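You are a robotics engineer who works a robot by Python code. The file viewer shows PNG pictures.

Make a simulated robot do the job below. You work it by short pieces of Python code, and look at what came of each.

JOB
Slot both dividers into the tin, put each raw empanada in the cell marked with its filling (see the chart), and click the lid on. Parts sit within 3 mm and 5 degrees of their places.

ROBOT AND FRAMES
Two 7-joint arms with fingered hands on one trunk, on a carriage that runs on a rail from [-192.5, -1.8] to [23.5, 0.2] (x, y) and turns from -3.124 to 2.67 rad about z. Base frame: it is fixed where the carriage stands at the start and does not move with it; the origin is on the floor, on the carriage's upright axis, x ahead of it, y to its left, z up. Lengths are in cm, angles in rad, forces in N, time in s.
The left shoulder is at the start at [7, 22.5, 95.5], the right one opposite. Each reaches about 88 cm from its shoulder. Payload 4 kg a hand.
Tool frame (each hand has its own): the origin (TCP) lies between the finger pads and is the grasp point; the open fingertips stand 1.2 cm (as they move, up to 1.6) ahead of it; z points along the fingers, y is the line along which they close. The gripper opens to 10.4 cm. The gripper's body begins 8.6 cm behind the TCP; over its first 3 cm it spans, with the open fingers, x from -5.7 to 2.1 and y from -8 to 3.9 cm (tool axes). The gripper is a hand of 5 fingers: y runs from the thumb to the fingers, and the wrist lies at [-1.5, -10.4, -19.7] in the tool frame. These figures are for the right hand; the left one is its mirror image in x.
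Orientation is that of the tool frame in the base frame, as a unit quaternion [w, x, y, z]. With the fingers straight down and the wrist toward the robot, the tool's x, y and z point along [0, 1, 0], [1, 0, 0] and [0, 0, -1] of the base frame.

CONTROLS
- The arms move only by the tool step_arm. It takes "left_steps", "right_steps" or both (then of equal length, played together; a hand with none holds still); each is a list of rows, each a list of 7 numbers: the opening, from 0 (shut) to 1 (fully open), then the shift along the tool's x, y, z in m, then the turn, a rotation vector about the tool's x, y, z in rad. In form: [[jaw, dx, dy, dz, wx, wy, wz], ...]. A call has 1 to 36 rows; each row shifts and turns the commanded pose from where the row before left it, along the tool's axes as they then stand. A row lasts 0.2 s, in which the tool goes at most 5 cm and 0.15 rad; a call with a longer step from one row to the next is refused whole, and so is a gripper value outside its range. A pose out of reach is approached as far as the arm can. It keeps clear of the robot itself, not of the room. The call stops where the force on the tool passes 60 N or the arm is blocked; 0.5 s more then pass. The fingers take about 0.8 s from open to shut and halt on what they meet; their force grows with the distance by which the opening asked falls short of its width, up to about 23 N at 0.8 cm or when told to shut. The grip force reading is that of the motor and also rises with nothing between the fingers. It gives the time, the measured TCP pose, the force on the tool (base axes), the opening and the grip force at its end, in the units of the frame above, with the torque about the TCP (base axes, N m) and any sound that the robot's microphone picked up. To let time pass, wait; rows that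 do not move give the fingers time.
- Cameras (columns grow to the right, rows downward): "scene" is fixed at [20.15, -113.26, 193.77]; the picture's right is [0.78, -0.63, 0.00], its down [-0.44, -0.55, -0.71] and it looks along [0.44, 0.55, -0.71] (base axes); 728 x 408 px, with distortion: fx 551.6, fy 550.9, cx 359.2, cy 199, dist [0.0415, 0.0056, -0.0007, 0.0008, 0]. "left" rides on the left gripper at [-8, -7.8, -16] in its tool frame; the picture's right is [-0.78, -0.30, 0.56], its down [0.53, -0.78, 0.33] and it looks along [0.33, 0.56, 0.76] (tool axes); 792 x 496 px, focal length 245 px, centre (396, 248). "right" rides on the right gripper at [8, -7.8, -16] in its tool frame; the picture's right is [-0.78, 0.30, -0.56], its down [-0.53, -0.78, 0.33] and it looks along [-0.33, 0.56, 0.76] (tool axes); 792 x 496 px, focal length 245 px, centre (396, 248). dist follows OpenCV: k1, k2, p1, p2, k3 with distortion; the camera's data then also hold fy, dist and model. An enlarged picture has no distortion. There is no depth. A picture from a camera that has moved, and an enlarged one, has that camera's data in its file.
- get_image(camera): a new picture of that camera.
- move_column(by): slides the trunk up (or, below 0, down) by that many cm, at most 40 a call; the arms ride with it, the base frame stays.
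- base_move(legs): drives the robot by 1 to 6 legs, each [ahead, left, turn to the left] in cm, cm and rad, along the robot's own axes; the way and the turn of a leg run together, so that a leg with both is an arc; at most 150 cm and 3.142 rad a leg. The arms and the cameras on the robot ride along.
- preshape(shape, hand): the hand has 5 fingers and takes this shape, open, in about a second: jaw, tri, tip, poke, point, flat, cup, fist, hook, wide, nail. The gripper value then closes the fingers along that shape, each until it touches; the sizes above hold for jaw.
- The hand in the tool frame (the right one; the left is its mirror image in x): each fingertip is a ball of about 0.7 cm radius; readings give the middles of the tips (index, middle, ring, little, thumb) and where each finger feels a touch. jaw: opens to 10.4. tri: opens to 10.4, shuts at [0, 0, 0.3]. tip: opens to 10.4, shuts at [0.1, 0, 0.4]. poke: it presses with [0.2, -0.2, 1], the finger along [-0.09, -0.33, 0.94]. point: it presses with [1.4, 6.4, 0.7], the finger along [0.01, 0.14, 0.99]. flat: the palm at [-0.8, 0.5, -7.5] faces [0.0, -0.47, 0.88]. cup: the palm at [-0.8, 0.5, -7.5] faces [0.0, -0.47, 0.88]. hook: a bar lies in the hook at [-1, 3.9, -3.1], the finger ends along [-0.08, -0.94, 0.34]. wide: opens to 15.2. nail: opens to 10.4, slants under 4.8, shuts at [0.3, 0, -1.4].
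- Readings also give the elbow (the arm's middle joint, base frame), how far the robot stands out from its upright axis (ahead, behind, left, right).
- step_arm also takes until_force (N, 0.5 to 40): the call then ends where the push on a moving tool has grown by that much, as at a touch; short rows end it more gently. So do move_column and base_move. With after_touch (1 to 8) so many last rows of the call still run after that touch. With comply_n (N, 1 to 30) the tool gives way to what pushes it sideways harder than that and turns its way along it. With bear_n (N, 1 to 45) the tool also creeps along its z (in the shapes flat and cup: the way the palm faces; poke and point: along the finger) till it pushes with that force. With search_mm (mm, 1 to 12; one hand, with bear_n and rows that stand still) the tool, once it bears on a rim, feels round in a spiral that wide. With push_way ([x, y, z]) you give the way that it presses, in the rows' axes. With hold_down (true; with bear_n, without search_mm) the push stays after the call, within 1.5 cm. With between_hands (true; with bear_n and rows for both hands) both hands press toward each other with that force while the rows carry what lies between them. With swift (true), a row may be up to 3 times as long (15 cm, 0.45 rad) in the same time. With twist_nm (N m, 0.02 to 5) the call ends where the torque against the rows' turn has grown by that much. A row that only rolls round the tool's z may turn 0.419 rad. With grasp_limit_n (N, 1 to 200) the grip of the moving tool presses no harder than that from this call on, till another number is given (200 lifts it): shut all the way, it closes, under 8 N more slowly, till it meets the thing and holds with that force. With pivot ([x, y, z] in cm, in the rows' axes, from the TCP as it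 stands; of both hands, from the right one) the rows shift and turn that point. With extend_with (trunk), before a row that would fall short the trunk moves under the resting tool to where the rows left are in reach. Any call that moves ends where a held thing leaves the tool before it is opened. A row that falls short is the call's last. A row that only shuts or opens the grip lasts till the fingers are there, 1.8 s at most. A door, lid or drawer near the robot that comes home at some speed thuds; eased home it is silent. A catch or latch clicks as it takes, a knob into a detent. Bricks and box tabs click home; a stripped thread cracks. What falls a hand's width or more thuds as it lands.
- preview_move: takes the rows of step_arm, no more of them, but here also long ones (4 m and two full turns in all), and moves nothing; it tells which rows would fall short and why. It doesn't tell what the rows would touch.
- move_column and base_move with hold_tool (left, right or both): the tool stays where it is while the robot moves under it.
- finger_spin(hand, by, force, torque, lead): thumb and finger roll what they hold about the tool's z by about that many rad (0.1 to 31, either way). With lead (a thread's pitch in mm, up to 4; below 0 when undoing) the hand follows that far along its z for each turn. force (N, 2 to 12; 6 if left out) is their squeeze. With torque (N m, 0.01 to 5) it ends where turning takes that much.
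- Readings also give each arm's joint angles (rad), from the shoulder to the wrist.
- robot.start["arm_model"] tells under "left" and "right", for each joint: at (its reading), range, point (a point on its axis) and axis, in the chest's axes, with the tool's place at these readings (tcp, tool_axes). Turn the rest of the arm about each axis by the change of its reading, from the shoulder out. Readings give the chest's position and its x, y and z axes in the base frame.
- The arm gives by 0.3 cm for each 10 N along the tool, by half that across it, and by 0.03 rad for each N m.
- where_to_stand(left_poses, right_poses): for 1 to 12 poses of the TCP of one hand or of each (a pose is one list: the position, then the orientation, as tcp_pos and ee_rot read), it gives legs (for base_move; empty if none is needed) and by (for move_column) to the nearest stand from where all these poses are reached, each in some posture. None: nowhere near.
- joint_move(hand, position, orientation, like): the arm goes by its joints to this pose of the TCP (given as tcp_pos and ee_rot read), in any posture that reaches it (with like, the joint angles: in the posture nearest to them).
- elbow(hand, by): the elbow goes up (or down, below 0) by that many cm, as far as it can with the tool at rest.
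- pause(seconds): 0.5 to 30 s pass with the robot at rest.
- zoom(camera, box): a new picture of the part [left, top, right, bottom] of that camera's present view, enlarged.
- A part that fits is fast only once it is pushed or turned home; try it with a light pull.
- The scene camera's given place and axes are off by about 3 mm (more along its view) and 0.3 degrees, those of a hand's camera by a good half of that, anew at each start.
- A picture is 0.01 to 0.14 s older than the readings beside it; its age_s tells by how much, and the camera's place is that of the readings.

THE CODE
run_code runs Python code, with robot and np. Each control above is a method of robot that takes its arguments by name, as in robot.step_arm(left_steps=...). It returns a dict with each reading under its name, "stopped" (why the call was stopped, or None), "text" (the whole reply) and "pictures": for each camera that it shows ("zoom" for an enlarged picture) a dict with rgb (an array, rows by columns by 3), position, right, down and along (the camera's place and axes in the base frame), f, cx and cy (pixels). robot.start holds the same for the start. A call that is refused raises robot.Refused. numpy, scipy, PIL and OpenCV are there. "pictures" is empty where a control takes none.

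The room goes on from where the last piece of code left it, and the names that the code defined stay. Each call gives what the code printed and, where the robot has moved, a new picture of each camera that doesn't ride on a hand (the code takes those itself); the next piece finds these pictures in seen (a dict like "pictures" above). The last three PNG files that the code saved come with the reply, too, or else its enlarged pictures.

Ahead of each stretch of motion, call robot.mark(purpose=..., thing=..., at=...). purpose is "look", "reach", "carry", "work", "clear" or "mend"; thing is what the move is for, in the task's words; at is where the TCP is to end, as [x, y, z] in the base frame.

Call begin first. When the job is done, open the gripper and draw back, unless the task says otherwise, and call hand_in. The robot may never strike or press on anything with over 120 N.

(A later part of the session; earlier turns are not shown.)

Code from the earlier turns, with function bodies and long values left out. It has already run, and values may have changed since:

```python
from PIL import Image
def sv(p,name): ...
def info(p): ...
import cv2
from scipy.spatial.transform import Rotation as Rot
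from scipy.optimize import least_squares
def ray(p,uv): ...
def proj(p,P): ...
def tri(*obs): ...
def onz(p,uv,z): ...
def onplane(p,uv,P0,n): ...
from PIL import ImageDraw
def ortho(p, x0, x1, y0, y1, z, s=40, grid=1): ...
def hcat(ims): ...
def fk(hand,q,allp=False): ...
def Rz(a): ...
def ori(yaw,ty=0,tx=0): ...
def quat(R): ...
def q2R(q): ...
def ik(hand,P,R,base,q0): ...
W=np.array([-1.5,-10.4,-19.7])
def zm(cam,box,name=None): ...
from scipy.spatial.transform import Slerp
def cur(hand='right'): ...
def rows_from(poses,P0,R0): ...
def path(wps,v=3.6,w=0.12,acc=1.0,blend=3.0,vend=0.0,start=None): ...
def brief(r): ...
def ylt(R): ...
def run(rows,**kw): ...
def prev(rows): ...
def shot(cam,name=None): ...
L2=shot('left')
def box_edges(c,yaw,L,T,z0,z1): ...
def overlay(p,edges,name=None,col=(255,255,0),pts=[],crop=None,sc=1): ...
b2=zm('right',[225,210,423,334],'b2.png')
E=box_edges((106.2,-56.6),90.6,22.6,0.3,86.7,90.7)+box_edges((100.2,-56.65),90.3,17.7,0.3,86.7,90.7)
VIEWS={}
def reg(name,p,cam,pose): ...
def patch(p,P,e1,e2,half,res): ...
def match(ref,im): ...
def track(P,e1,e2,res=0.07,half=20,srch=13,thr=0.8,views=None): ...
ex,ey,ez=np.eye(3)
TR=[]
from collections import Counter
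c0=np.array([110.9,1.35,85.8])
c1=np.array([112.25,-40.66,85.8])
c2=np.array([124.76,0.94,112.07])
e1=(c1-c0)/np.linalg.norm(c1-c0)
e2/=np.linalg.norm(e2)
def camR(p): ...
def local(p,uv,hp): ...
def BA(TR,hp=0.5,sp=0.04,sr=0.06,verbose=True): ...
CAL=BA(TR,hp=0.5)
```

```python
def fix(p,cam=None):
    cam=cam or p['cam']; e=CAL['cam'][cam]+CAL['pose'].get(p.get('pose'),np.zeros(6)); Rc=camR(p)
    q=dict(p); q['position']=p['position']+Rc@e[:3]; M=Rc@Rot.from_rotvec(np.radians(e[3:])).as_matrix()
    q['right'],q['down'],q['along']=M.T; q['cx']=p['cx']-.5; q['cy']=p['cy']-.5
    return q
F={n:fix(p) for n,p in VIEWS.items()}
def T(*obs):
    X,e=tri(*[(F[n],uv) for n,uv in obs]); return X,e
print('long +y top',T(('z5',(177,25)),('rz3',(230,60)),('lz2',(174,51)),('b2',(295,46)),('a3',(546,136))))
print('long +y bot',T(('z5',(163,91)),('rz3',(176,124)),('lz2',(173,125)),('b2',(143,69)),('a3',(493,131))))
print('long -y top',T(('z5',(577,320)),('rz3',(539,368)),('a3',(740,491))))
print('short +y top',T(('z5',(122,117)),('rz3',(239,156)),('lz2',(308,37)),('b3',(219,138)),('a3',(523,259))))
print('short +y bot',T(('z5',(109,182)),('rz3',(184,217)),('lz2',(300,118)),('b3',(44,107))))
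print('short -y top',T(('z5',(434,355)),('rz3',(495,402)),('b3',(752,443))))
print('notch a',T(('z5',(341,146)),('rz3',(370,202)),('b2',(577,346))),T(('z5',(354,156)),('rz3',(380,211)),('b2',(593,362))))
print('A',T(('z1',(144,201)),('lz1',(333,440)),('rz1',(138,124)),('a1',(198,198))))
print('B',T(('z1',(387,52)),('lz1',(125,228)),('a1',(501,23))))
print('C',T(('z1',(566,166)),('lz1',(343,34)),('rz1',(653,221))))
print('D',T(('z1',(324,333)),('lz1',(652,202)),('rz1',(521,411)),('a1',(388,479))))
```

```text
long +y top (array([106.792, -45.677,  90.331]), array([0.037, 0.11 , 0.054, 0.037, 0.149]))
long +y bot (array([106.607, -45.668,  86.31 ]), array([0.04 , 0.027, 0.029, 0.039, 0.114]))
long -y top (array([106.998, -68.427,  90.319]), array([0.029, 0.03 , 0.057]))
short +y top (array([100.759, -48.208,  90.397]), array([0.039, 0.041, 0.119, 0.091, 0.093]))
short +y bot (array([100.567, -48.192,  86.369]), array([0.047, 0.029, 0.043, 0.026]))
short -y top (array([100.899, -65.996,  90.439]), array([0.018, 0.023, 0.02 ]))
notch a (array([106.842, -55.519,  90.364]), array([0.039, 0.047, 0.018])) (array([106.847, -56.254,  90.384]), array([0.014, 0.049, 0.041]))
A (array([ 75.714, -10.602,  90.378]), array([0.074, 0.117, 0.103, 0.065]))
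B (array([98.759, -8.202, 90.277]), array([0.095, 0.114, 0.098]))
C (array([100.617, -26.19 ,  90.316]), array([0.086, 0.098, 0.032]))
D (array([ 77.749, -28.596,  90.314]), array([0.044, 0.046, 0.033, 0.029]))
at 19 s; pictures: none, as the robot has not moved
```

```python
from scipy.spatial import ConvexHull
from scipy.ndimage import map_coordinates
def blue(p):
    im=cv2.GaussianBlur(p['rgb'].astype(np.float32),(0,0),0.7); return (im[...,2]-im[...,0])/(im[...,2]+im[...,0]+20)
def corners(c,R,L,T,H): return np.array([c+R@np.array([a*L/2,b*T/2,k*H/2]) for a in(-1,1) for b in(-1,1) for k in(-1,1)])
def sil_obs(p,V,rng=8,step=6,thr=0.13):
    B=blue(p); uv=proj(p,V); h=ConvexHull(uv).vertices; out=[]; Hh,Ww=B.shape
    for i,j in zip(h,np.roll(h,-1)):
        a,b=uv[i],uv[j]; l=np.linalg.norm(b-a)
        if l<14: continue
        t=(b-a)/l; n=np.array([t[1],-t[0]])
        if n@(a-uv.mean(0))<0: n=-n
        for s in np.arange(6,l-5,step):
            q=a+t*s; k=np.arange(-rng-3,rng+3.01,0.25); pts=q+k[:,None]*n
            if pts.min()<1 or pts[:,0].max()>Ww-2 or pts[:,1].max()>Hh-2: continue
            v=map_coordinates(B,[pts[:,1],pts[:,0]],order=1)
            ins=np.median(v[:10]); outv=np.median(v[-10:])
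            if ins<thr or outv>0.02: continue
            # edge place from the raw colour, along the inside->outside colour axis
            m=(ins+outv)/2; c=np.where((v[:-1]>m)&(v[1:]<=m))[0]
            if len(c)!=1: continue
            c=c[0]; rgb=np.stack([map_coordinates(p['rgb'][...,ch].astype(float),[pts[:,1],pts[:,0]],order=1) for ch in range(3)],1)
            i0,i1=max(c-9,0),min(c+9,len(k)-1); ax=rgb[i1]-rgb[i0]; w=(rgb[i0:i1+1]-rgb[i0])@ax/(ax@ax+1e-9)
            kk=k[i1]-0.25*np.trapezoid(np.clip(w,0,1))
            out.append((i,j,q+kk*n))
    return out
def sil_fit(views,model,x0,prior=None,rngs=(12,6,4),verbose=True):
    x=np.array(x0,float)
    for rng in rngs:
        V=model(x); obs=[(p,sil_obs(p,V,rng)) for p in views]; obs=[(p,np.array([o[0] for o in ob]),np.array([o[1] for o in ob]),np.array([o[2] for o in ob])) for p,ob in obs if ob]
        def f(x,split=False):
            V=model(x); r=[]
            for p,i,j,q in obs:
                uv=proj(p,V); t=uv[j]-uv[i]; t/=np.linalg.norm(t,axis=1)[:,None]; d=q-uv[i]
                r.append(d[:,0]*t[:,1]-d[:,1]*t[:,0])
            if split: return r
            return np.concatenate(r+([prior(x)] if prior else []))
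        s=least_squares(f,x,loss='cauchy',f_scale=0.8); x=s.x
    if verbose: print([(p.get('name'),len(e),round(float(np.median(abs(e))),2)) for (p,*_),e in zip(obs,f(x,True))], 'sd',np.sqrt(np.diag(np.linalg.pinv(s.jac.T@s.jac))))
    return x
def mod_div(x): return corners(x[:3],Rz(np.radians(x[3]))@Rot.from_rotvec([np.radians(x[7]),0,0]).as_matrix(),x[4],x[5],x[6])
xl=sil_fit([F[n] for n in('z5','rz3','lz2','b2','a3','s_1')],mod_div,[106.85,-57.05,88.33,90.5,22.8,0.4,4.05,0]); print(xl)
xs=sil_fit([F[n] for n in('z5','rz3','lz2','b3','a3')],mod_div,[100.8,-57.1,88.38,90.4,17.8,0.4,4.05,0]); print(xs)
def cedges(V): return [(V[i],V[j]) for i in range(8) for j in range(i) if bin(i^j).count('1')==1]
E=cedges(mod_div(xl))+cedges(mod_div(xs))
overlay(F['b2'],E,'b2o.png'); overlay(F['z5'],E,'z5o.png'); overlay(F['b3'],E,'b3o.png')
```

```text
[('z5', 159, 0.06), ('rz3', 103, 0.1), ('lz2', 40, 0.17), ('b2', 95, 0.11), ('a3', 125, 0.37), ('s_1', 58, 0.05)] sd [0.009 0.007 0.01  0.021 0.022 0.036 0.022 0.488]
[106.804 -57.035  88.338  90.53   22.836   0.369   4.138   0.521]
[('z5', 118, 0.12), ('rz3', 57, 0.07), ('lz2', 37, 0.13), ('b3', 120, 0.09), ('a3', 83, 0.1)] sd [0.007 0.009 0.008 0.019 0.021 0.022 0.017 0.293]
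[100.792 -57.101  88.335  90.595  17.854   0.389   4.124   0.279]
at 19 s; pictures: b2o.png, z5o.png, b3o.png
```

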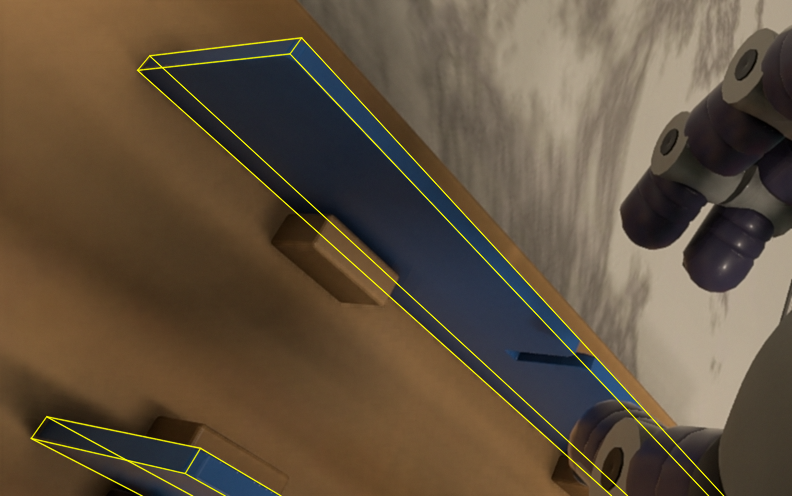

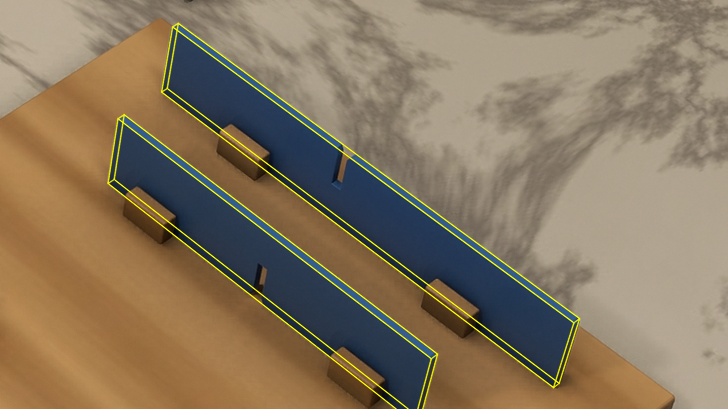

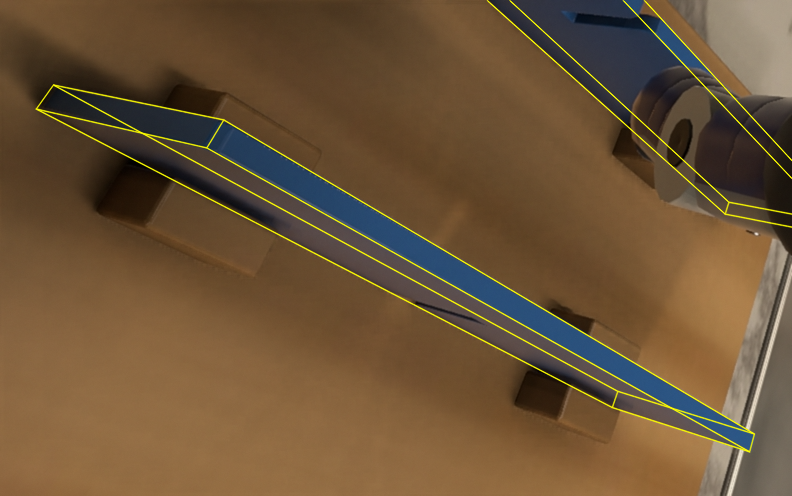

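```python
def prof_obs(p,a,b,nrm,wid=0.5,step=0.6):
    # bright rim line: centre of the bright ridge across the edge a-b
    out=[];L=np.linalg.norm(b-a)
    for s in np.arange(1.0,L-1.0,step):
        q=a+(b-a)*s/L; k=np.arange(-wid,wid+1e-6,0.01); uv=proj(p,q+k[:,None]*nrm); h,w=p['gray'].shape
        if uv.min()<1 or uv[:,0].max()>w-2 or uv[:,1].max()>h-2: continue
        out.append(map_coordinates(p['gray'],[uv[:,1],uv[:,0]],order=1))
    return np.array(out)
import matplotlib; matplotlib.use('Agg'); import matplotlib.pyplot as plt
tin=dict(c=np.array([88.21,-18.40,0]),yaw=6.0)
def TW(u,v,z): return tin['c']+Rz(np.radians(tin['yaw']))@np.array([u,v,0.])+[0,0,z]
def show_rim(names,z=90.35,hl=11.65,hw=9.15):
    fig,ax=plt.subplots(len(names),4,figsize=(16,2.3*len(names)))
    Rt=Rz(np.radians(tin['yaw']))
    sides={'far':(TW(hl,-hw,z),TW(hl,hw,z),Rt[:,0]),'near':(TW(-hl,-hw,z),TW(-hl,hw,z),-Rt[:,0]),'+y':(TW(-hl,hw,z),TW(hl,hw,z),Rt[:,1]),'-y':(TW(-hl,-hw,z),TW(hl,-hw,z),-Rt[:,1])}
    for i,n in enumerate(names):
        for j,(k,(a,b,nr)) in enumerate(sides.items()):
            o=prof_obs(F[n],a,b,nr,step=0.1)
            if len(o): ax[i,j].imshow(o.T,cmap='gray',aspect='auto',extent=[0,1,.5,-.5]); ax[i,j].set_yticks(np.arange(-.4,.5,.2)); ax[i,j].grid(alpha=.3,color='c',axis='y')
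            ax[i,j].set_title(n+' '+k,fontsize=8)
    plt.tight_layout(); plt.savefig('rim.png',dpi=90); plt.close()
show_rim(['z6','lz1','rz1','a1','l2_2'])
```

```text
Traceback (most recent call last):
  File "code22", line 10, in <module>
    import matplotlib; matplotlib.use('Agg'); import matplotlib.pyplot as plt
    ^^^^^^^^^^^^^^^^^
ModuleNotFoundError: No module named 'matplotlib'
at 19 s; pictures: none, as the robot has not moved
```

```python
tin=dict(c=np.array([88.21,-18.40,0]),yaw=6.0)
def TW(u,v,z): return tin['c']+Rz(np.radians(tin['yaw']))@np.array([u,v,0.])+[0,0,z]
def vcat(ims):
    H=sum(i.height for i in ims)+5*(len(ims)-1);W_=max(i.width for i in ims)
    o=Image.new('RGB',(W_,H));y=0
    for i in ims:o.paste(i,(0,y));y+=i.height+5
    return o
def strip(p,a,b,nr,wid=0.5,Wp=340,Hp=160,label='',tick=0.1):
    s=np.linspace(0,1,Wp); k=np.linspace(-wid,wid,Hp+1)
    G=a+s[None,:,None]*(b-a)+k[:,None,None]*nr
    uv=proj(p,G).astype(np.float32)
    im=Image.fromarray(cv2.remap(p['rgb'].astype(np.uint8),uv[...,0],uv[...,1],cv2.INTER_CUBIC)); d=ImageDraw.Draw(im,'RGBA')
    for t in np.arange(-wid,wid+1e-6,tick):
        y=(t+wid)/(2*wid)*Hp
        for x0 in(0,Wp//2-4,Wp-8): d.line([(x0,y),(x0+8,y)],fill=(255,0,0,255) if abs(t)<1e-6 else (0,255,255,200))
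    d.line([(0,Hp/2),(Wp,Hp/2)],fill=(255,0,0,70)); d.text((12,2),label,fill=(255,255,0,255))
    return im
def show_rim(names,z=90.35,hl=11.65,hw=9.15):
    Rt=Rz(np.radians(tin['yaw']))
    sides={'far':(TW(hl,-hw,z),TW(hl,hw,z),Rt[:,0]),'near':(TW(-hl,-hw,z),TW(-hl,hw,z),-Rt[:,0]),'+y':(TW(-hl,hw,z),TW(hl,hw,z),Rt[:,1]),'-y':(TW(-hl,-hw,z),TW(hl,-hw,z),-Rt[:,1])}
    vcat([hcat([strip(F[n],a,b,nr,label=n+' '+k) for k,(a,b,nr) in sides.items()]) for n in names]).save('rim.png')
show_rim(['z6','lz1','rz1','a1','l2_2'])
```

```text
at 19 s; pictures: rim.png
```

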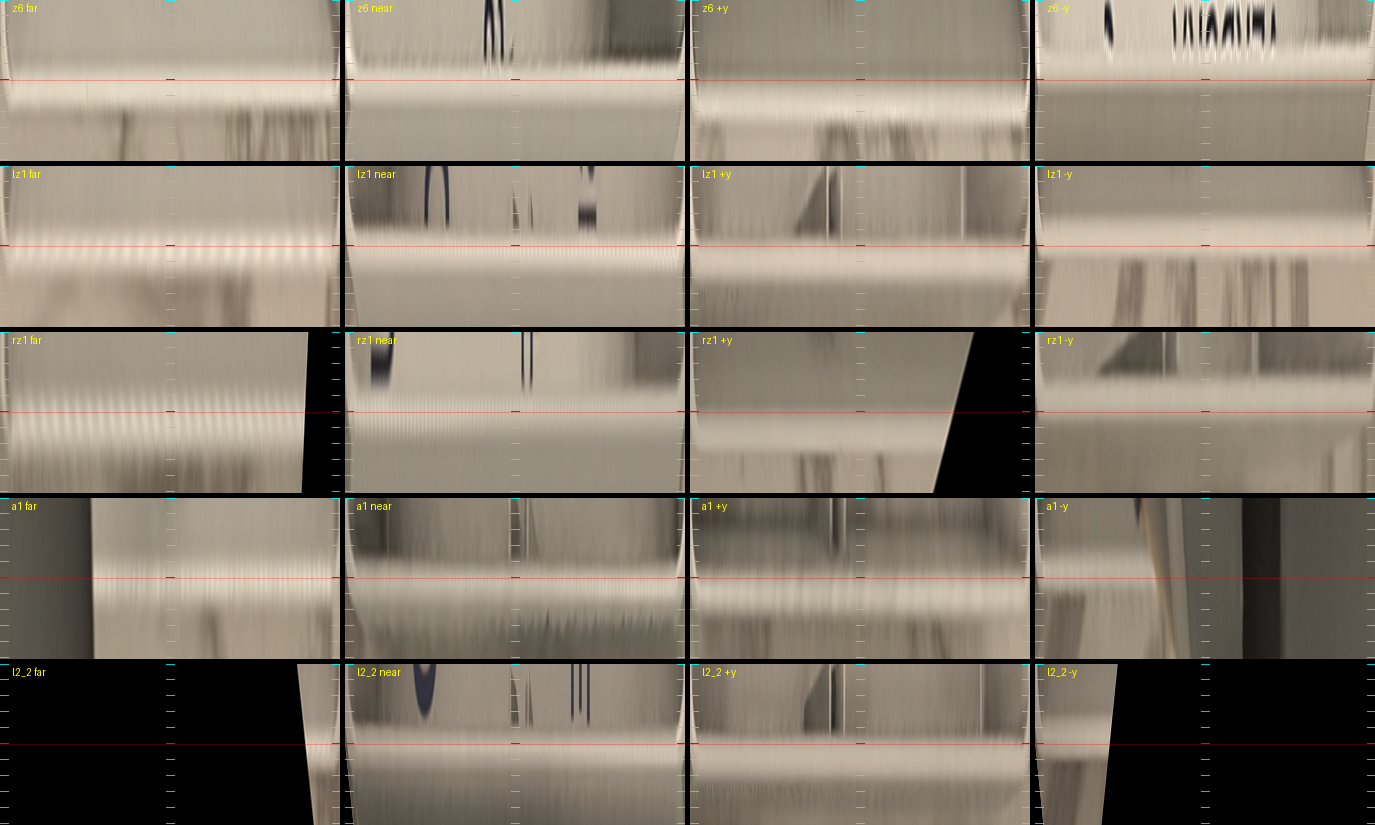

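```python
tin['c']=np.array([88.20,-18.32,0])
Rl=ori(0.53,-30)
rows=path([([106.78,-53.8,92.2],Rl,0.3),([106.78,-53.8,89.1],Rl,0.3)],v=1.5,acc=0.5,blend=1.0)
r=run(rows,until_force=6)
print(r['right_fingertips'])
g0=zm('right',[245,215,443,339],'g0.png')
```

```text
t 21.1 stop None P [106.76 -53.68  89.13] yaw/lean [  0.533 -30.077   0.109] F [-0.2, 0.4, 0.1] T [0.03, 0.02, 0.04] w 3.25 ff 0.1 el [65.28, -37.47, 107.36]
   {"right joints allow a turn about the tool's z of": [1.222, -0.349]}
[[0.86, 2.28, 0.46], [-0.9, 2.08, 0.45], [-2.55, -0.78, -5.46], [-3.71, -0.83, -6.25], [-0.04, -2.38, 0.36]]
at 21 s; pictures: scene, g0.png
```

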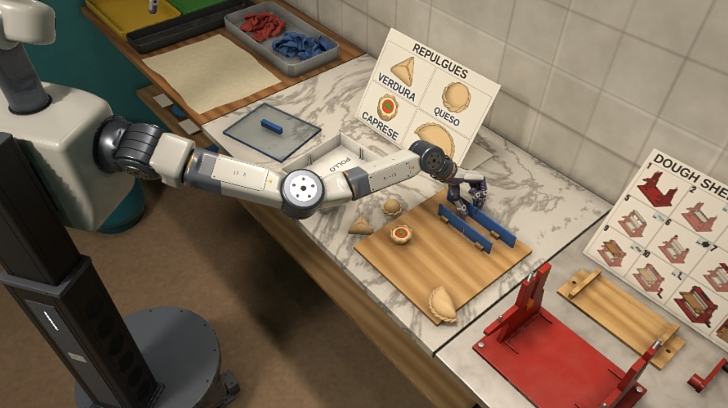

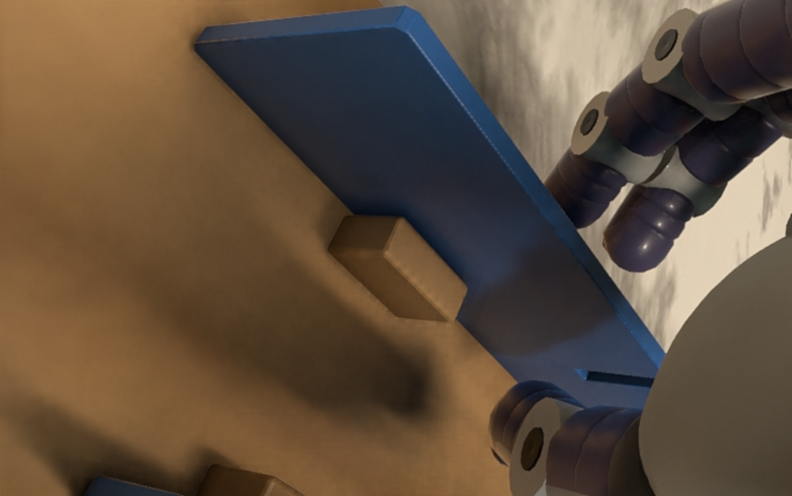

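```python
r=run([[0.12,0,0,0,0,0,0],[0.0,0,0,0,0,0,0]],grasp_limit_n=15)
print(r['text'])
def divviews(boxes): 
    out=[]
    for cam,bx in boxes:
        p=zm(cam,bx); p['name']=cam; out.append(fix(p,cam))
    return out
vs=divviews([('right',[235,205,433,329]),('scene',[420,184,541,252])])
def pose_model(x0R,dims):
    return lambda x: corners(x[:3],Rot.from_rotvec(np.radians(x[3:6])).as_matrix()@x0R,*dims)
DL=(22.84,0.38,4.14); DS=(17.85,0.38,4.14)
m=pose_model(Rz(np.radians(90.53)),DL)
x=sil_fit(vs,m,[106.8,-57.035,88.34,0,0,0]); print(x)
overlay(vs[0],cedges(m(x)),'g1.png')
```

```text
t 23.6 stop None P [106.77 -53.68  89.12] yaw/lean [  0.533 -30.077   0.109] F [0.4, 0.1, 0.1] T [0.01, -0.01, -0.02] w 0.0 ff 15.0 el [65.28, -37.47, 107.36]
   {'left_mean force': [0.12, 0.06, 0.17], 'right_mean force': [0.12, -0.11, 0.24], 'right_touch': [[0.89, 0.09, 0.38], [-0.93, 0.14, 0.24], None, None, [0.0, -0.3, 0.27]], "right joints allow a turn about the tool's z of": [1.222, -0.349]}
time_s: 23.6
left_tcp_pos: [62.52, 0.59, 138.74]
left_ee_rot: [-0.001, 0.706, 0.708, 0.003]
left_force: [-0.4, -0.1, -0.1]
left_mean force: [0.12, 0.06, 0.17]
left_ft_torque: [-0.04, 0.02, -0.03]
left_gripper_width: 10.4
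left_finger_force: 0.1
left_shape: jaw
left_fingertips: [[-0.65, 5.81, 0.31], [1.17, 5.92, 0.44], [2.8, 5.96, 0.01], [4.32, 5.7, -1.9], [-0.01, -5.89, 0.18]]
left_joint angles: [2.41, -0.244, -1.054, 1.103, 1.677, -1.744, 0.951]
left_elbow: [39.64, 26.2, 141.93]
right_tcp_pos: [106.77, -53.68, 89.12]
right_ee_rot: [0.185, 0.68, 0.686, -0.182]
right_force: [0.4, 0.1, 0.1]
right_mean force: [0.12, -0.11, 0.24]
right_ft_torque: [0.01, -0.01, -0.02]
right_gripper_width: 0.0
right_finger_force: 15.0
right_shape: tri
right_fingertips: [[0.86, 0.53, 0.36], [-0.78, 0.65, 0.38], [-2.47, -0.78, -6.0], [-3.58, -0.75, -6.71], [-0.03, -0.87, 0.34]]
right_touch: [[0.89, 0.09, 0.38], [-0.93, 0.14, 0.24], -, -, [0.0, -0.3, 0.27]]
right_joint angles: [0.384, 1.23, 0.016, 0.714, 0.688, -0.852, -0.251]
right_elbow: [65.28, -37.47, 107.36]
right joints allow a turn about the tool's z of: [1.222, -0.349]
trunk travel left (down, up): [-66.5, 27.5]
robot x, y, heading: [23.58, 0.24, 0.601]
stands out: [44.5, 204.5, 143.4, 94.8]
chest position: [23.53, 0.18, 116.95]
chest axes: [[0.8244, 0.5661, 0.0], [-0.5661, 0.8244, 0.0001], [0.0, 0.0, 1.0]]
[('right', 155, 0.32), ('scene', 136, 0.54)] sd [0.025 0.01  0.031 0.15  0.108 0.14 ]
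[106.988 -56.926  88.427   0.68    7.      0.369]
at 24 s; pictures: scene, g1.png
```

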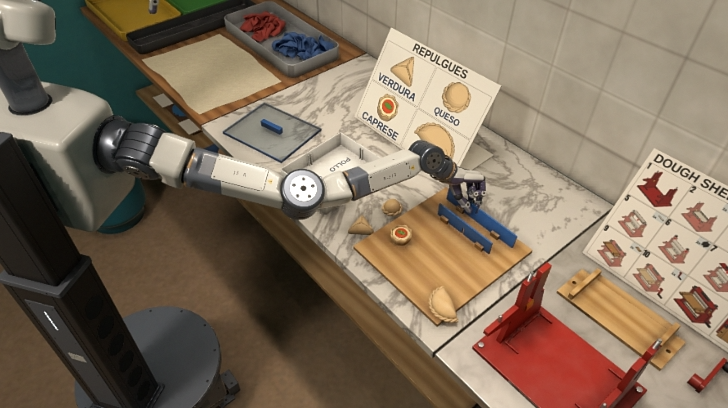

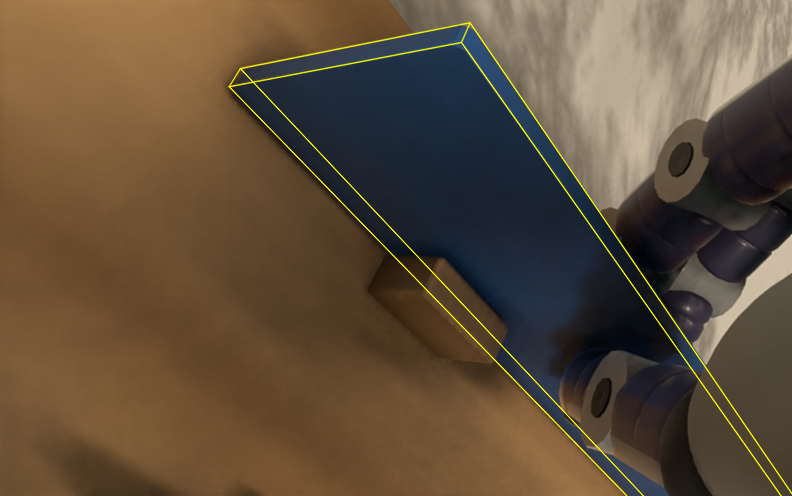

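```python
robot.mark(purpose='carry',thing='long divider',at=[84.9,-18.7,88.5])
P,R=cur()
rows=path([(P+[0.1,0,2.0],R,0),(P+[-0.3,0.5,5.8],R,0)],v=1.6,acc=0.5,blend=1.0)
r=run(rows); print(r['right_fingertips'])
f1=shot('right','f1.png')
vs=divviews([('right',[225,195,433,329]),('scene',[420,165,551,252]),('left',[620,10,752,93])])
x=sil_fit(vs,m,x+[-0.3,0.5,5.8,0,0,0],rngs=(30,15,8,4)); print(x)
overlay(vs[0],cedges(m(x)),'g1.png');overlay(vs[1],cedges(m(x)),'g2.png')
```

```text
t 25.2 stop None P [106.49 -53.29  94.77] yaw/lean [  0.533 -30.077   0.109] F [-0.3, 0.3, -0.7] T [0.0, -0.03, 0.0] w 0.0 ff 14.6 el [65.04, -38.76, 109.64]
   {'right_touch': [[0.96, 0.14, 0.42], [-0.93, 0.15, 0.25], None, None, [0.02, -0.24, 0.26]], "right joints allow a turn about the tool's z of": [1.396, -0.349]}
[[0.86, 0.53, 0.36], [-0.78, 0.65, 0.38], [-2.55, -0.47, -6.5], [-3.69, -0.52, -7.0], [-0.03, -0.87, 0.34]]
[('right', 168, 0.27), ('scene', 123, 0.16), ('left', 34, 0.49)] sd [0.014 0.012 0.018 0.046 0.132 0.035]
[106.569 -56.43   94.182   1.411   7.193   0.205]
at 25 s; pictures: scene, f1.png, g1.png, g2.png
```

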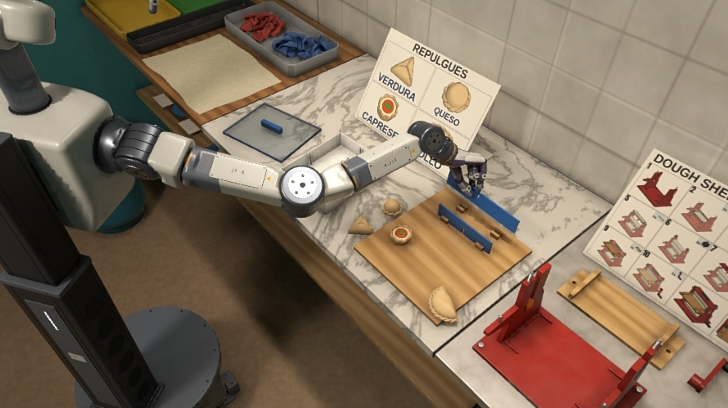

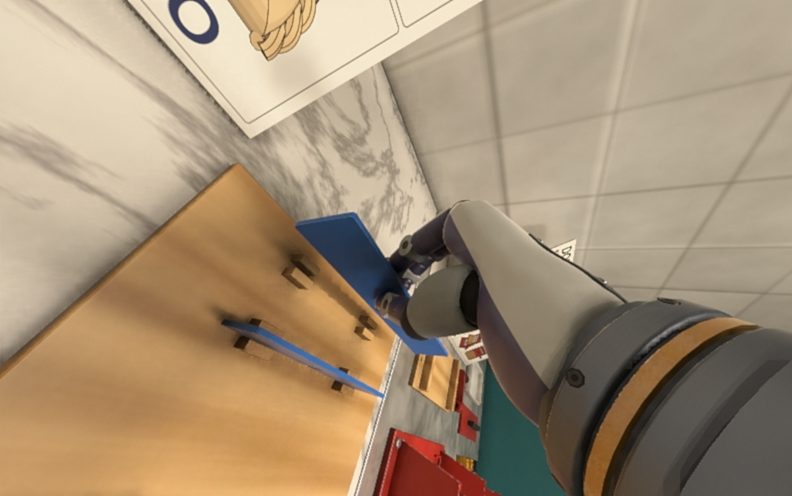

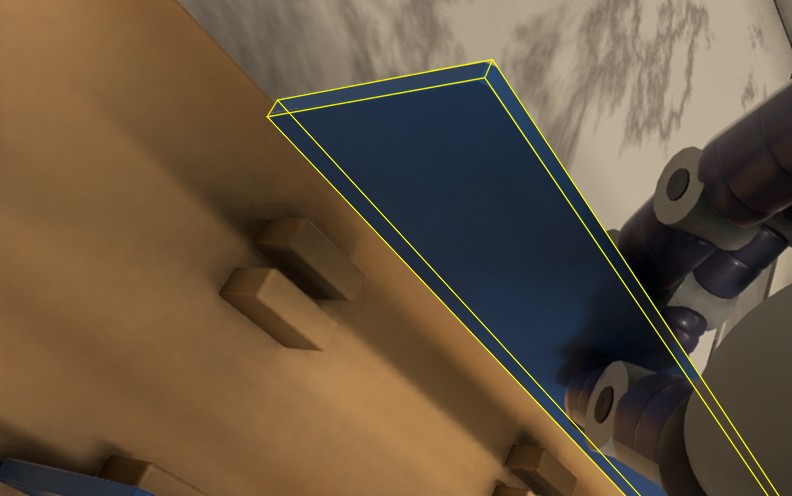

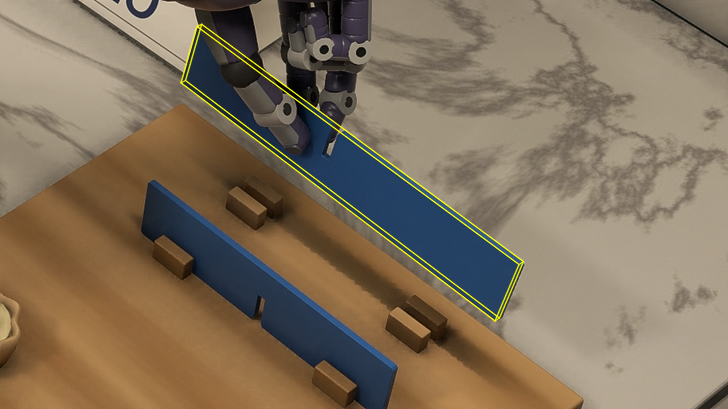

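```python
def inhand(c,Rd):
    P,R=cur(); return R.T@(np.array(c)-P), R.T@Rd
def tool_for(c,Rd,H):
    R=Rd@H[1].T; return np.array(c)-R@H[0], R
Rd=Rot.from_rotvec(np.radians(x[3:6])).as_matrix()@Rz(np.radians(90.53))
H=inhand(x[:3],Rd); print(H)
Rtin=Rz(np.radians(186.0))
Ph,Rh=tool_for(TW(0,0,91.4+2.07),Rtin,H); print(Ph,ylt(Rh))
Pe,Re=tool_for(TW(0,0,85.67+2.07),Rtin,H); print(Pe)
P,R=cur()
Rm=Slerp([0,1],Rot.from_matrix([R,Rh]))
wps=[([101,-45,97],Rm(0.2).as_matrix(),0),([88,-24,97],Rm(0.9).as_matrix(),0),(Ph,Rh,0)]
rows=path(wps,v=3.2,w=0.11,acc=0.7); prev(rows)
prev(path(wps+[(Pe,Re,0)],v=3.2,w=0.11,acc=0.7))
print('cam',Pe+Re@[8,-7.8,-16],'wrist',Pe+Re@W)
```

```text
(array([-2.422,  0.049,  2.083]), array([[ 0.852, -0.068, -0.519],
       [-0.002, -0.992,  0.127],
       [-0.523, -0.107, -0.845]]))
[ 85.074 -18.756  93.967] [ 95.893 -31.759   7.29 ]
[ 85.074 -18.756  88.237]
20 rows: every row is in reach
right fingertips at the last pose, as now bent (base frame): [[84.5, -18.2, 93.3], [86.0, -18.0, 94.2], [84.0, -20.2, 100.8], [84.8, -20.4, 101.8], [85.4, -19.5, 93.7]]
22 rows: every row is in reach
right fingertips at the last pose, as now bent (base frame): [[84.5, -18.2, 87.6], [86.0, -18.0, 88.5], [84.0, -20.2, 95.1], [84.8, -20.4, 96.1], [85.4, -19.5, 88.0]]
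cam [ 70.882 -29.204  96.62 ] wrist [ 77.38  -32.163 104.348]
at 25 s; pictures: scene
```

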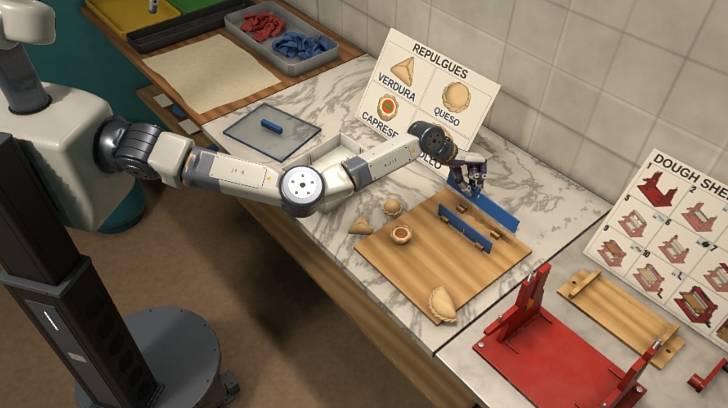

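```python
r=run(rows); print(r['right_joint angles'])
R3=shot('right','r3.png'); L3=shot('left')
c1=zm('right',[215,150,453,300]); c2=zm('left',[470,165,612,265]); c3=zm('scene',[272,120,403,215]); c4=zm('right',[370,260,502,370])
sv(c1,'c1.png');sv(c2,'c2.png')
```

```text
t 29.6 stop None P [ 85.2  -18.71  94.14] yaw/lean [ 95.821 -32.042   7.419] F [-0.3, 0.4, -0.7] T [0.02, -0.01, 0.0] w 0.0 ff 15.3 el [49.6, -40.39, 96.24]
   {'right_touch': [[0.9, 0.08, 0.45], [-0.87, 0.16, 0.29], None, None, [0.08, -0.27, 0.34]], "right joints allow a turn about the tool's z of": [2.443, -4.887]}
[-0.44, 0.808, 0.899, 1.96, 1.609, -1.34, -1.4]
at 30 s; pictures: scene, r3.png, c1.png, c2.png
```

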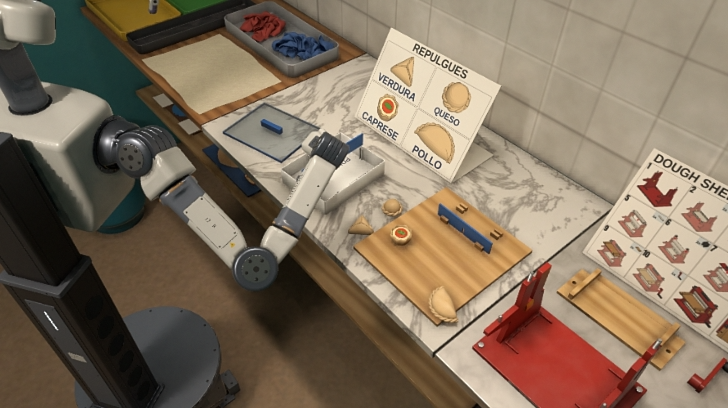

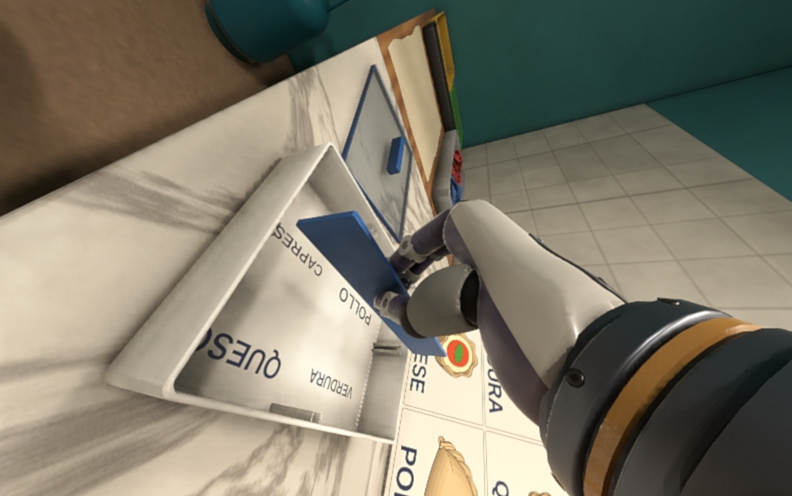

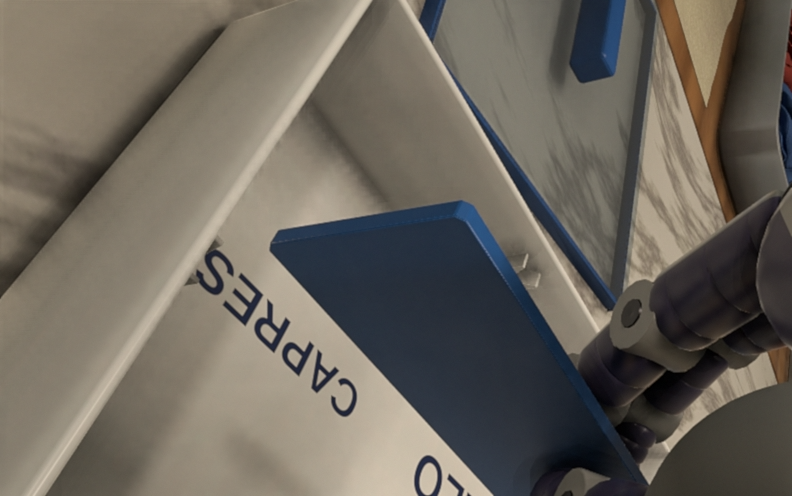

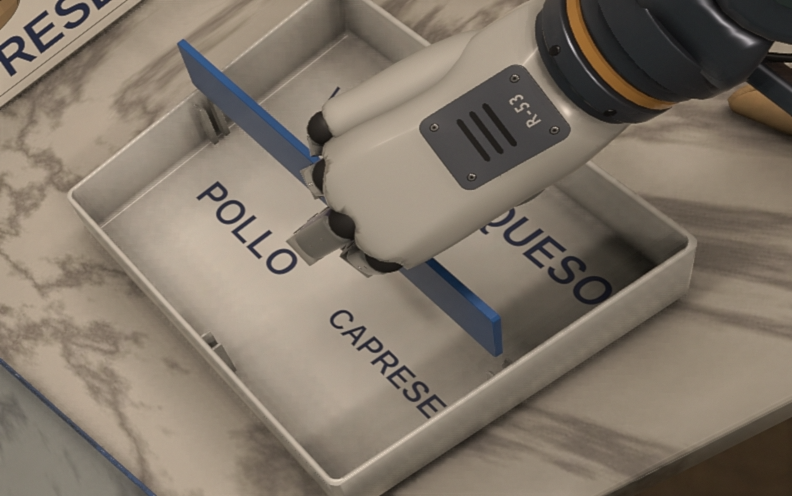

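```python
reg('R3',R3,'right','R3'); reg('c1',c1,'right','R3'); reg('c4',c4,'right','R3'); reg('c2',c2,'left','L3'); reg('L3',L3,'left','L3'); reg('c3',c3,'scene','S')
reg('c5',zm('right',[190,320,420,464],'c5.png'),'right','R3'); reg('c6',zm('right',[250,400,460,496]),'right','R3'); reg('c7',zm('right',[40,130,300,293]),'right','R3')
def retrack(x0=73,x1=112,y0=-46,y1=4,step=2.0,names=None):
    FF={n:fix(p) for n,p in VIEWS.items() if names is None or n in names}; out=[]
    for x_ in np.arange(x0,x1,step):
        for y_ in np.arange(y0,y1,step):
            l=Rz(np.radians(-6))@(np.array([x_,y_,0])-tin['c']); ins=abs(l[0])<11 and abs(l[1])<8.5
            P=np.array([x_,y_,CAL['floor'] if ins else CAL['table']]); o=track(P,ex,ey,res=0.06,half=16,srch=7,views=FF)
            if len(o)>=2: out.append(('floor' if ins else 'table',P,o))
    return out
TR2=retrack(); print(len(TR2),Counter(VIEWS[n]['pose'] for t in TR2 for n,_ in t[2]))
CAL=BA(TR+TR2); F={n:fix(p) for n,p in VIEWS.items()}
show_rim(['z6','lz1','c2','a1','R3'],z=90.4,hl=11.675,hw=9.17)
P,R=cur(); Rd=R@H[1]; m=pose_model(Rd,DL)
x=sil_fit([F[n] for n in('c1','c2','c3','c4')],m,np.r_[P+R@H[0],0,0,0],rngs=(10,6,4)); print(x, P+R@H[0])
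def in_tin(c,Rd):
    l=Rz(np.radians(-tin['yaw']))@(np.array(c)-tin['c']); return l
Rd=Rot.from_rotvec(np.radians(x[3:6])).as_matrix()@Rd
print('centre in tin',in_tin(x[:3],Rd),'rot err (tin axes)',np.degrees(Rz(np.radians(-6))@Rot.from_matrix(Rd@Rtin.T).as_rotvec()))
```

```text
251 Counter({'L0': 206, 'L2': 180, 'R1': 169, 'S': 148, 'L3': 116, 'R0': 108, 'R3': 57, 'R2': 4})
median err 0.006978012893753381 table 85.01599708668105 floor 85.65374842068883 [0.082 0.082]
scene [-0.062  0.1   -0.54  -0.104  0.196  0.107] [0.111 0.094 0.118 0.063 0.069 0.066]
left [-0.067  0.201 -0.032  0.072  0.056 -0.047] [0.058 0.059 0.073 0.047 0.048 0.05 ]
right [-0.036  0.042  0.08  -0.094  0.194 -0.112] [0.064 0.037 0.054 0.047 0.043 0.046]
L0 [-0.001 -0.002 -0.042  0.02   0.007  0.009] 0.008
L2 [-0.002  0.012  0.035 -0.003  0.006 -0.015] 0.005
L3 [-0.002  0.006  0.005 -0.006 -0.004 -0.002] 0.009
R0 [ 0.035 -0.008  0.023  0.044 -0.005 -0.031] 0.006
R1 [-0.014 -0.047 -0.007  0.009  0.019 -0.001] 0.006
R2 [-0.018  0.029 -0.01  -0.037  0.002  0.002] 0.008
R3 [-0.005  0.03   0.001 -0.031  0.015  0.012] 0.008
S [-0.002  0.003 -0.005 -0.006  0.011  0.006] 0.008
[('c1', 121, 0.07), ('c2', 52, 0.12), ('c3', 31, 0.08), ('c4', 87, 0.07)] sd [0.006 0.005 0.006 0.067 0.041 0.034]
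[ 88.266 -18.414  93.336   0.836   0.954  -0.271] [ 88.329 -18.278  93.658]
centre in tin [ 0.056 -0.101 93.336] rot err (tin axes) [ 1.057  0.589 -0.382]
at 30 s; pictures: c5.png, rim.png
```

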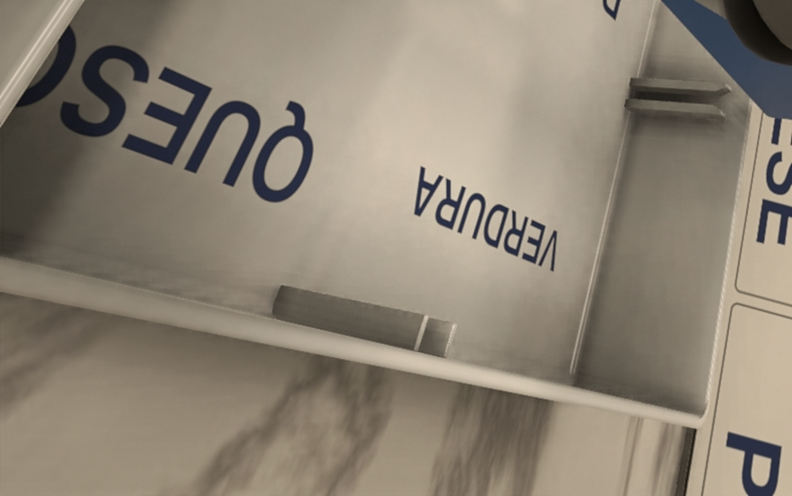

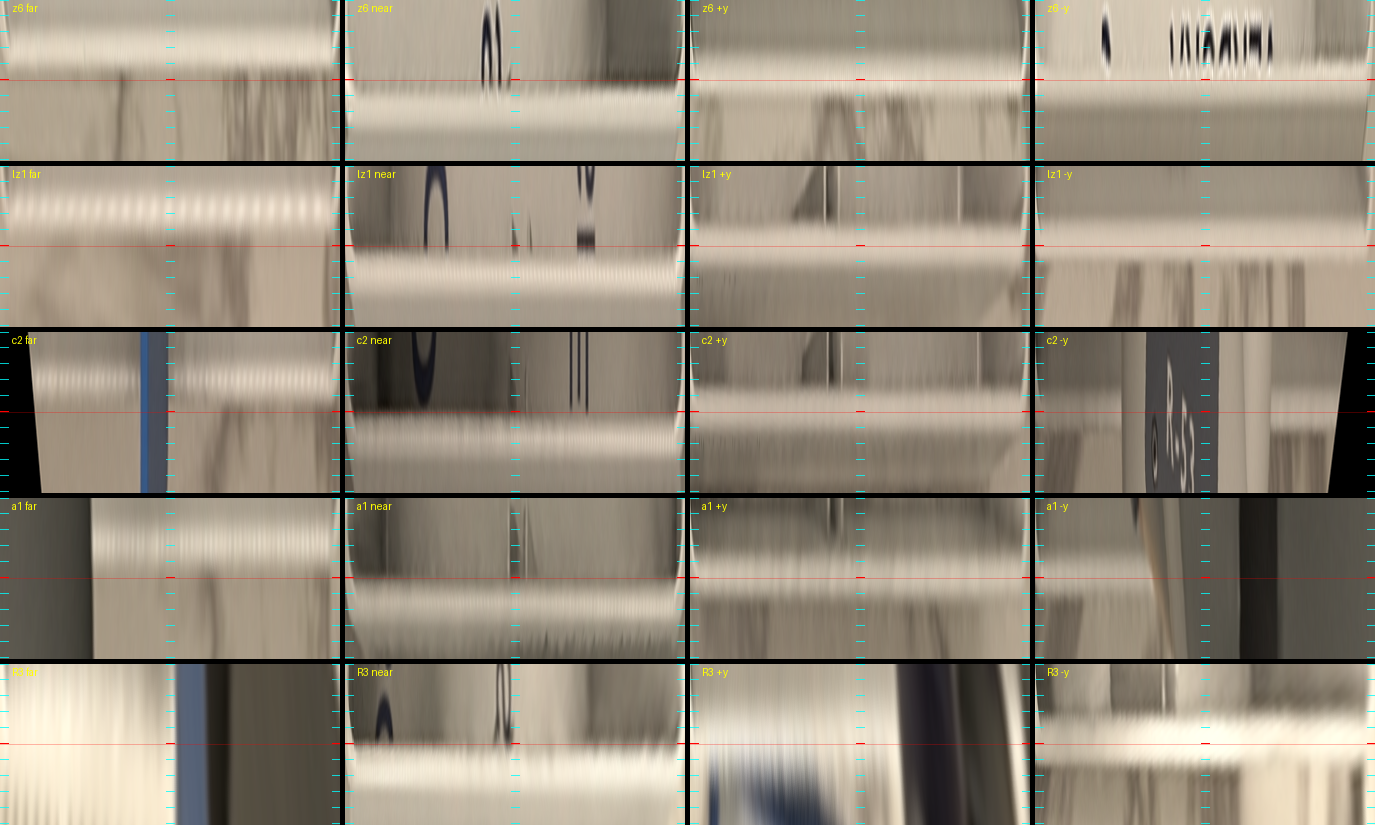

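```python
tin['c']=np.array([88.016,-18.339,0])
c8=zm('right',[340,315,472,398]); reg('c8',c8,'right','R3'); F['c8']=fix(c8)
def plane_view(p,O,e1,e2,a,b,s=70,label='',grid=0.5):
    A=np.arange(a[0],a[1],1/s);B=np.arange(b[1],b[0],-1/s)
    G=O+A[None,:,None]*e1+B[:,None,None]*e2; uv=proj(p,G).astype(np.float32)
    im=Image.fromarray(cv2.remap(p['rgb'].astype(np.uint8),uv[...,0],uv[...,1],cv2.INTER_CUBIC)); d=ImageDraw.Draw(im,'RGBA')
    for t in np.arange(np.ceil(a[0]/grid)*grid,a[1],grid):
        c=(t-a[0])*s; d.line([(c,0),(c,im.height)],fill=(255,0,0,130) if abs(t)<1e-6 else (0,255,255,50)); d.text((c+1,im.height-11),f'{t:g}',fill=(255,255,0,255))
    for t in np.arange(np.ceil(b[0]/grid)*grid,b[1],grid):
        c=(b[1]-t)*s; d.line([(0,c),(im.width,c)],fill=(0,255,255,50)); d.text((1,c),f'{t:g}',fill=(255,255,0,255))
    d.text((30,2),label,fill=(255,0,0,255)); return im
Ut=Rz(np.radians(6))[:,0]; Vt=Rz(np.radians(6))[:,1]
vcat([hcat([plane_view(F[n],TW(10.85,0,0),-Vt,ez,(-1.5,1.5),(85.3,91),label=n) for n in('c8','z6','lz3','rz1','a4','c2')]),
hcat([plane_view(F[n],TW(-1.15,8.35,0),Ut,ez,(-1.5,1.5),(85.3,91),label=n) for n in('z6','rz1','c1')]+[plane_view(F[n],TW(-1.15,-8.35,0),Ut,ez,(-1.5,1.5),(85.3,91),label=n) for n in('lz3','c5')])]).save('gd.png')
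```

```text
at 30 s; pictures: gd.png
```

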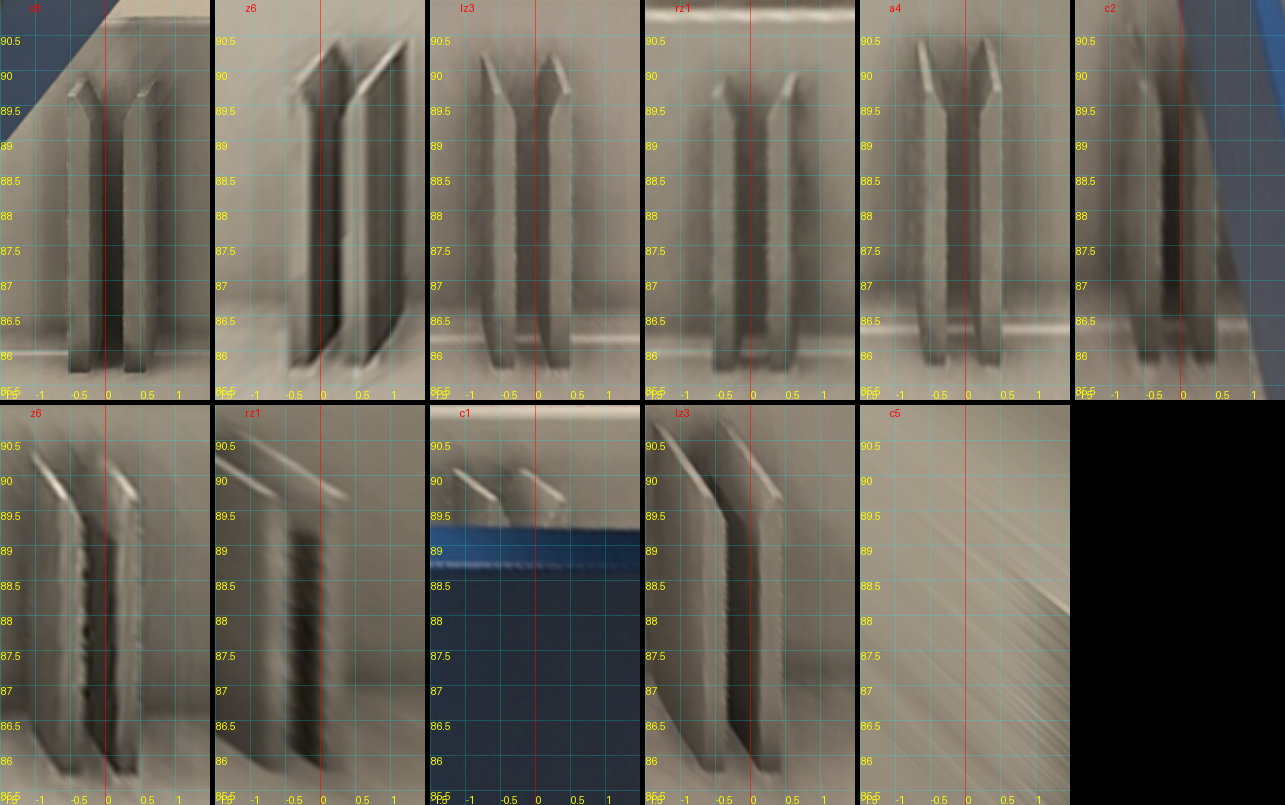

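```python
H=inhand(x[:3],Rd)
def ltin(V): return (V-tin['c'])@Rz(np.radians(tin['yaw']))
def meas_div(dims,Rgoal,boxes,rngs=(8,5,4),save=None):
    global H
    P,R=cur(); Rd=R@H[1]; m=pose_model(Rd,dims); vs=divviews(boxes)
    x=sil_fit(vs,m,np.r_[P+R@H[0],0,0,0],rngs=rngs); Rd=Rot.from_rotvec(np.radians(x[3:6])).as_matrix()@Rd
    print('shift in hand',x[:3]-(P+R@H[0]),x[3:]); H=inhand(x[:3],Rd)
    print('centre in tin',ltin(x[:3]),'bottom',x[2]-dims[2]/2,'rot err (tin axes)',np.degrees(Rz(np.radians(-tin['yaw']))@Rot.from_matrix(Rd@Rgoal.T).as_rotvec()))
    if save:
        for i,v in enumerate(vs): sv(v,f'{save}{i}.png')
    return x[:3],Rd,vs
Pg,Rg=tool_for(TW(0,0,90.6+2.07),Rtin,H)
r=run(path([(Pg,Rg,0)],v=0.5,acc=0.3),until_force=3); print(Pg)
BXL=[('right',[215,150,453,300]),('left',[470,165,612,265]),('right',[340,290,472,373]),('scene',[272,120,403,215])]
c_,Rd,vs=meas_div(DL,Rtin,BXL); sv(vs[0],'m0.png'); sv(vs[1],'m1.png')
```

```text
t 30.5 stop None P [ 84.98 -18.54  93.35] yaw/lean [ 96.459 -32.179   6.271] F [-0.4, 0.8, -1.0] T [0.02, 0.0, 0.0] w 0.0 ff 14.3 el [49.24, -40.4, 96.09]
   {'right_touch': [[0.87, 0.07, 0.44], [-0.79, 0.23, 0.32], None, None, [0.13, -0.33, 0.24]], "right joints allow a turn about the tool's z of": [2.269, -4.887]}
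[ 84.942 -18.641  93.442]
[('right', 124, 0.15), ('left', 50, 0.13), ('right', 102, 0.05), ('scene', 31, 0.82)] sd [0.008 0.006 0.006 0.062 0.041 0.037]
shift in hand [-0.087 -0.064  0.202] [ 0.639  0.021 -0.076]
centre in tin [-0.051  0.054 92.759] bottom 90.6889049678033 rot err (tin axes) [0.546 0.344 0.154]
at 31 s; pictures: scene, m0.png, m1.png
```

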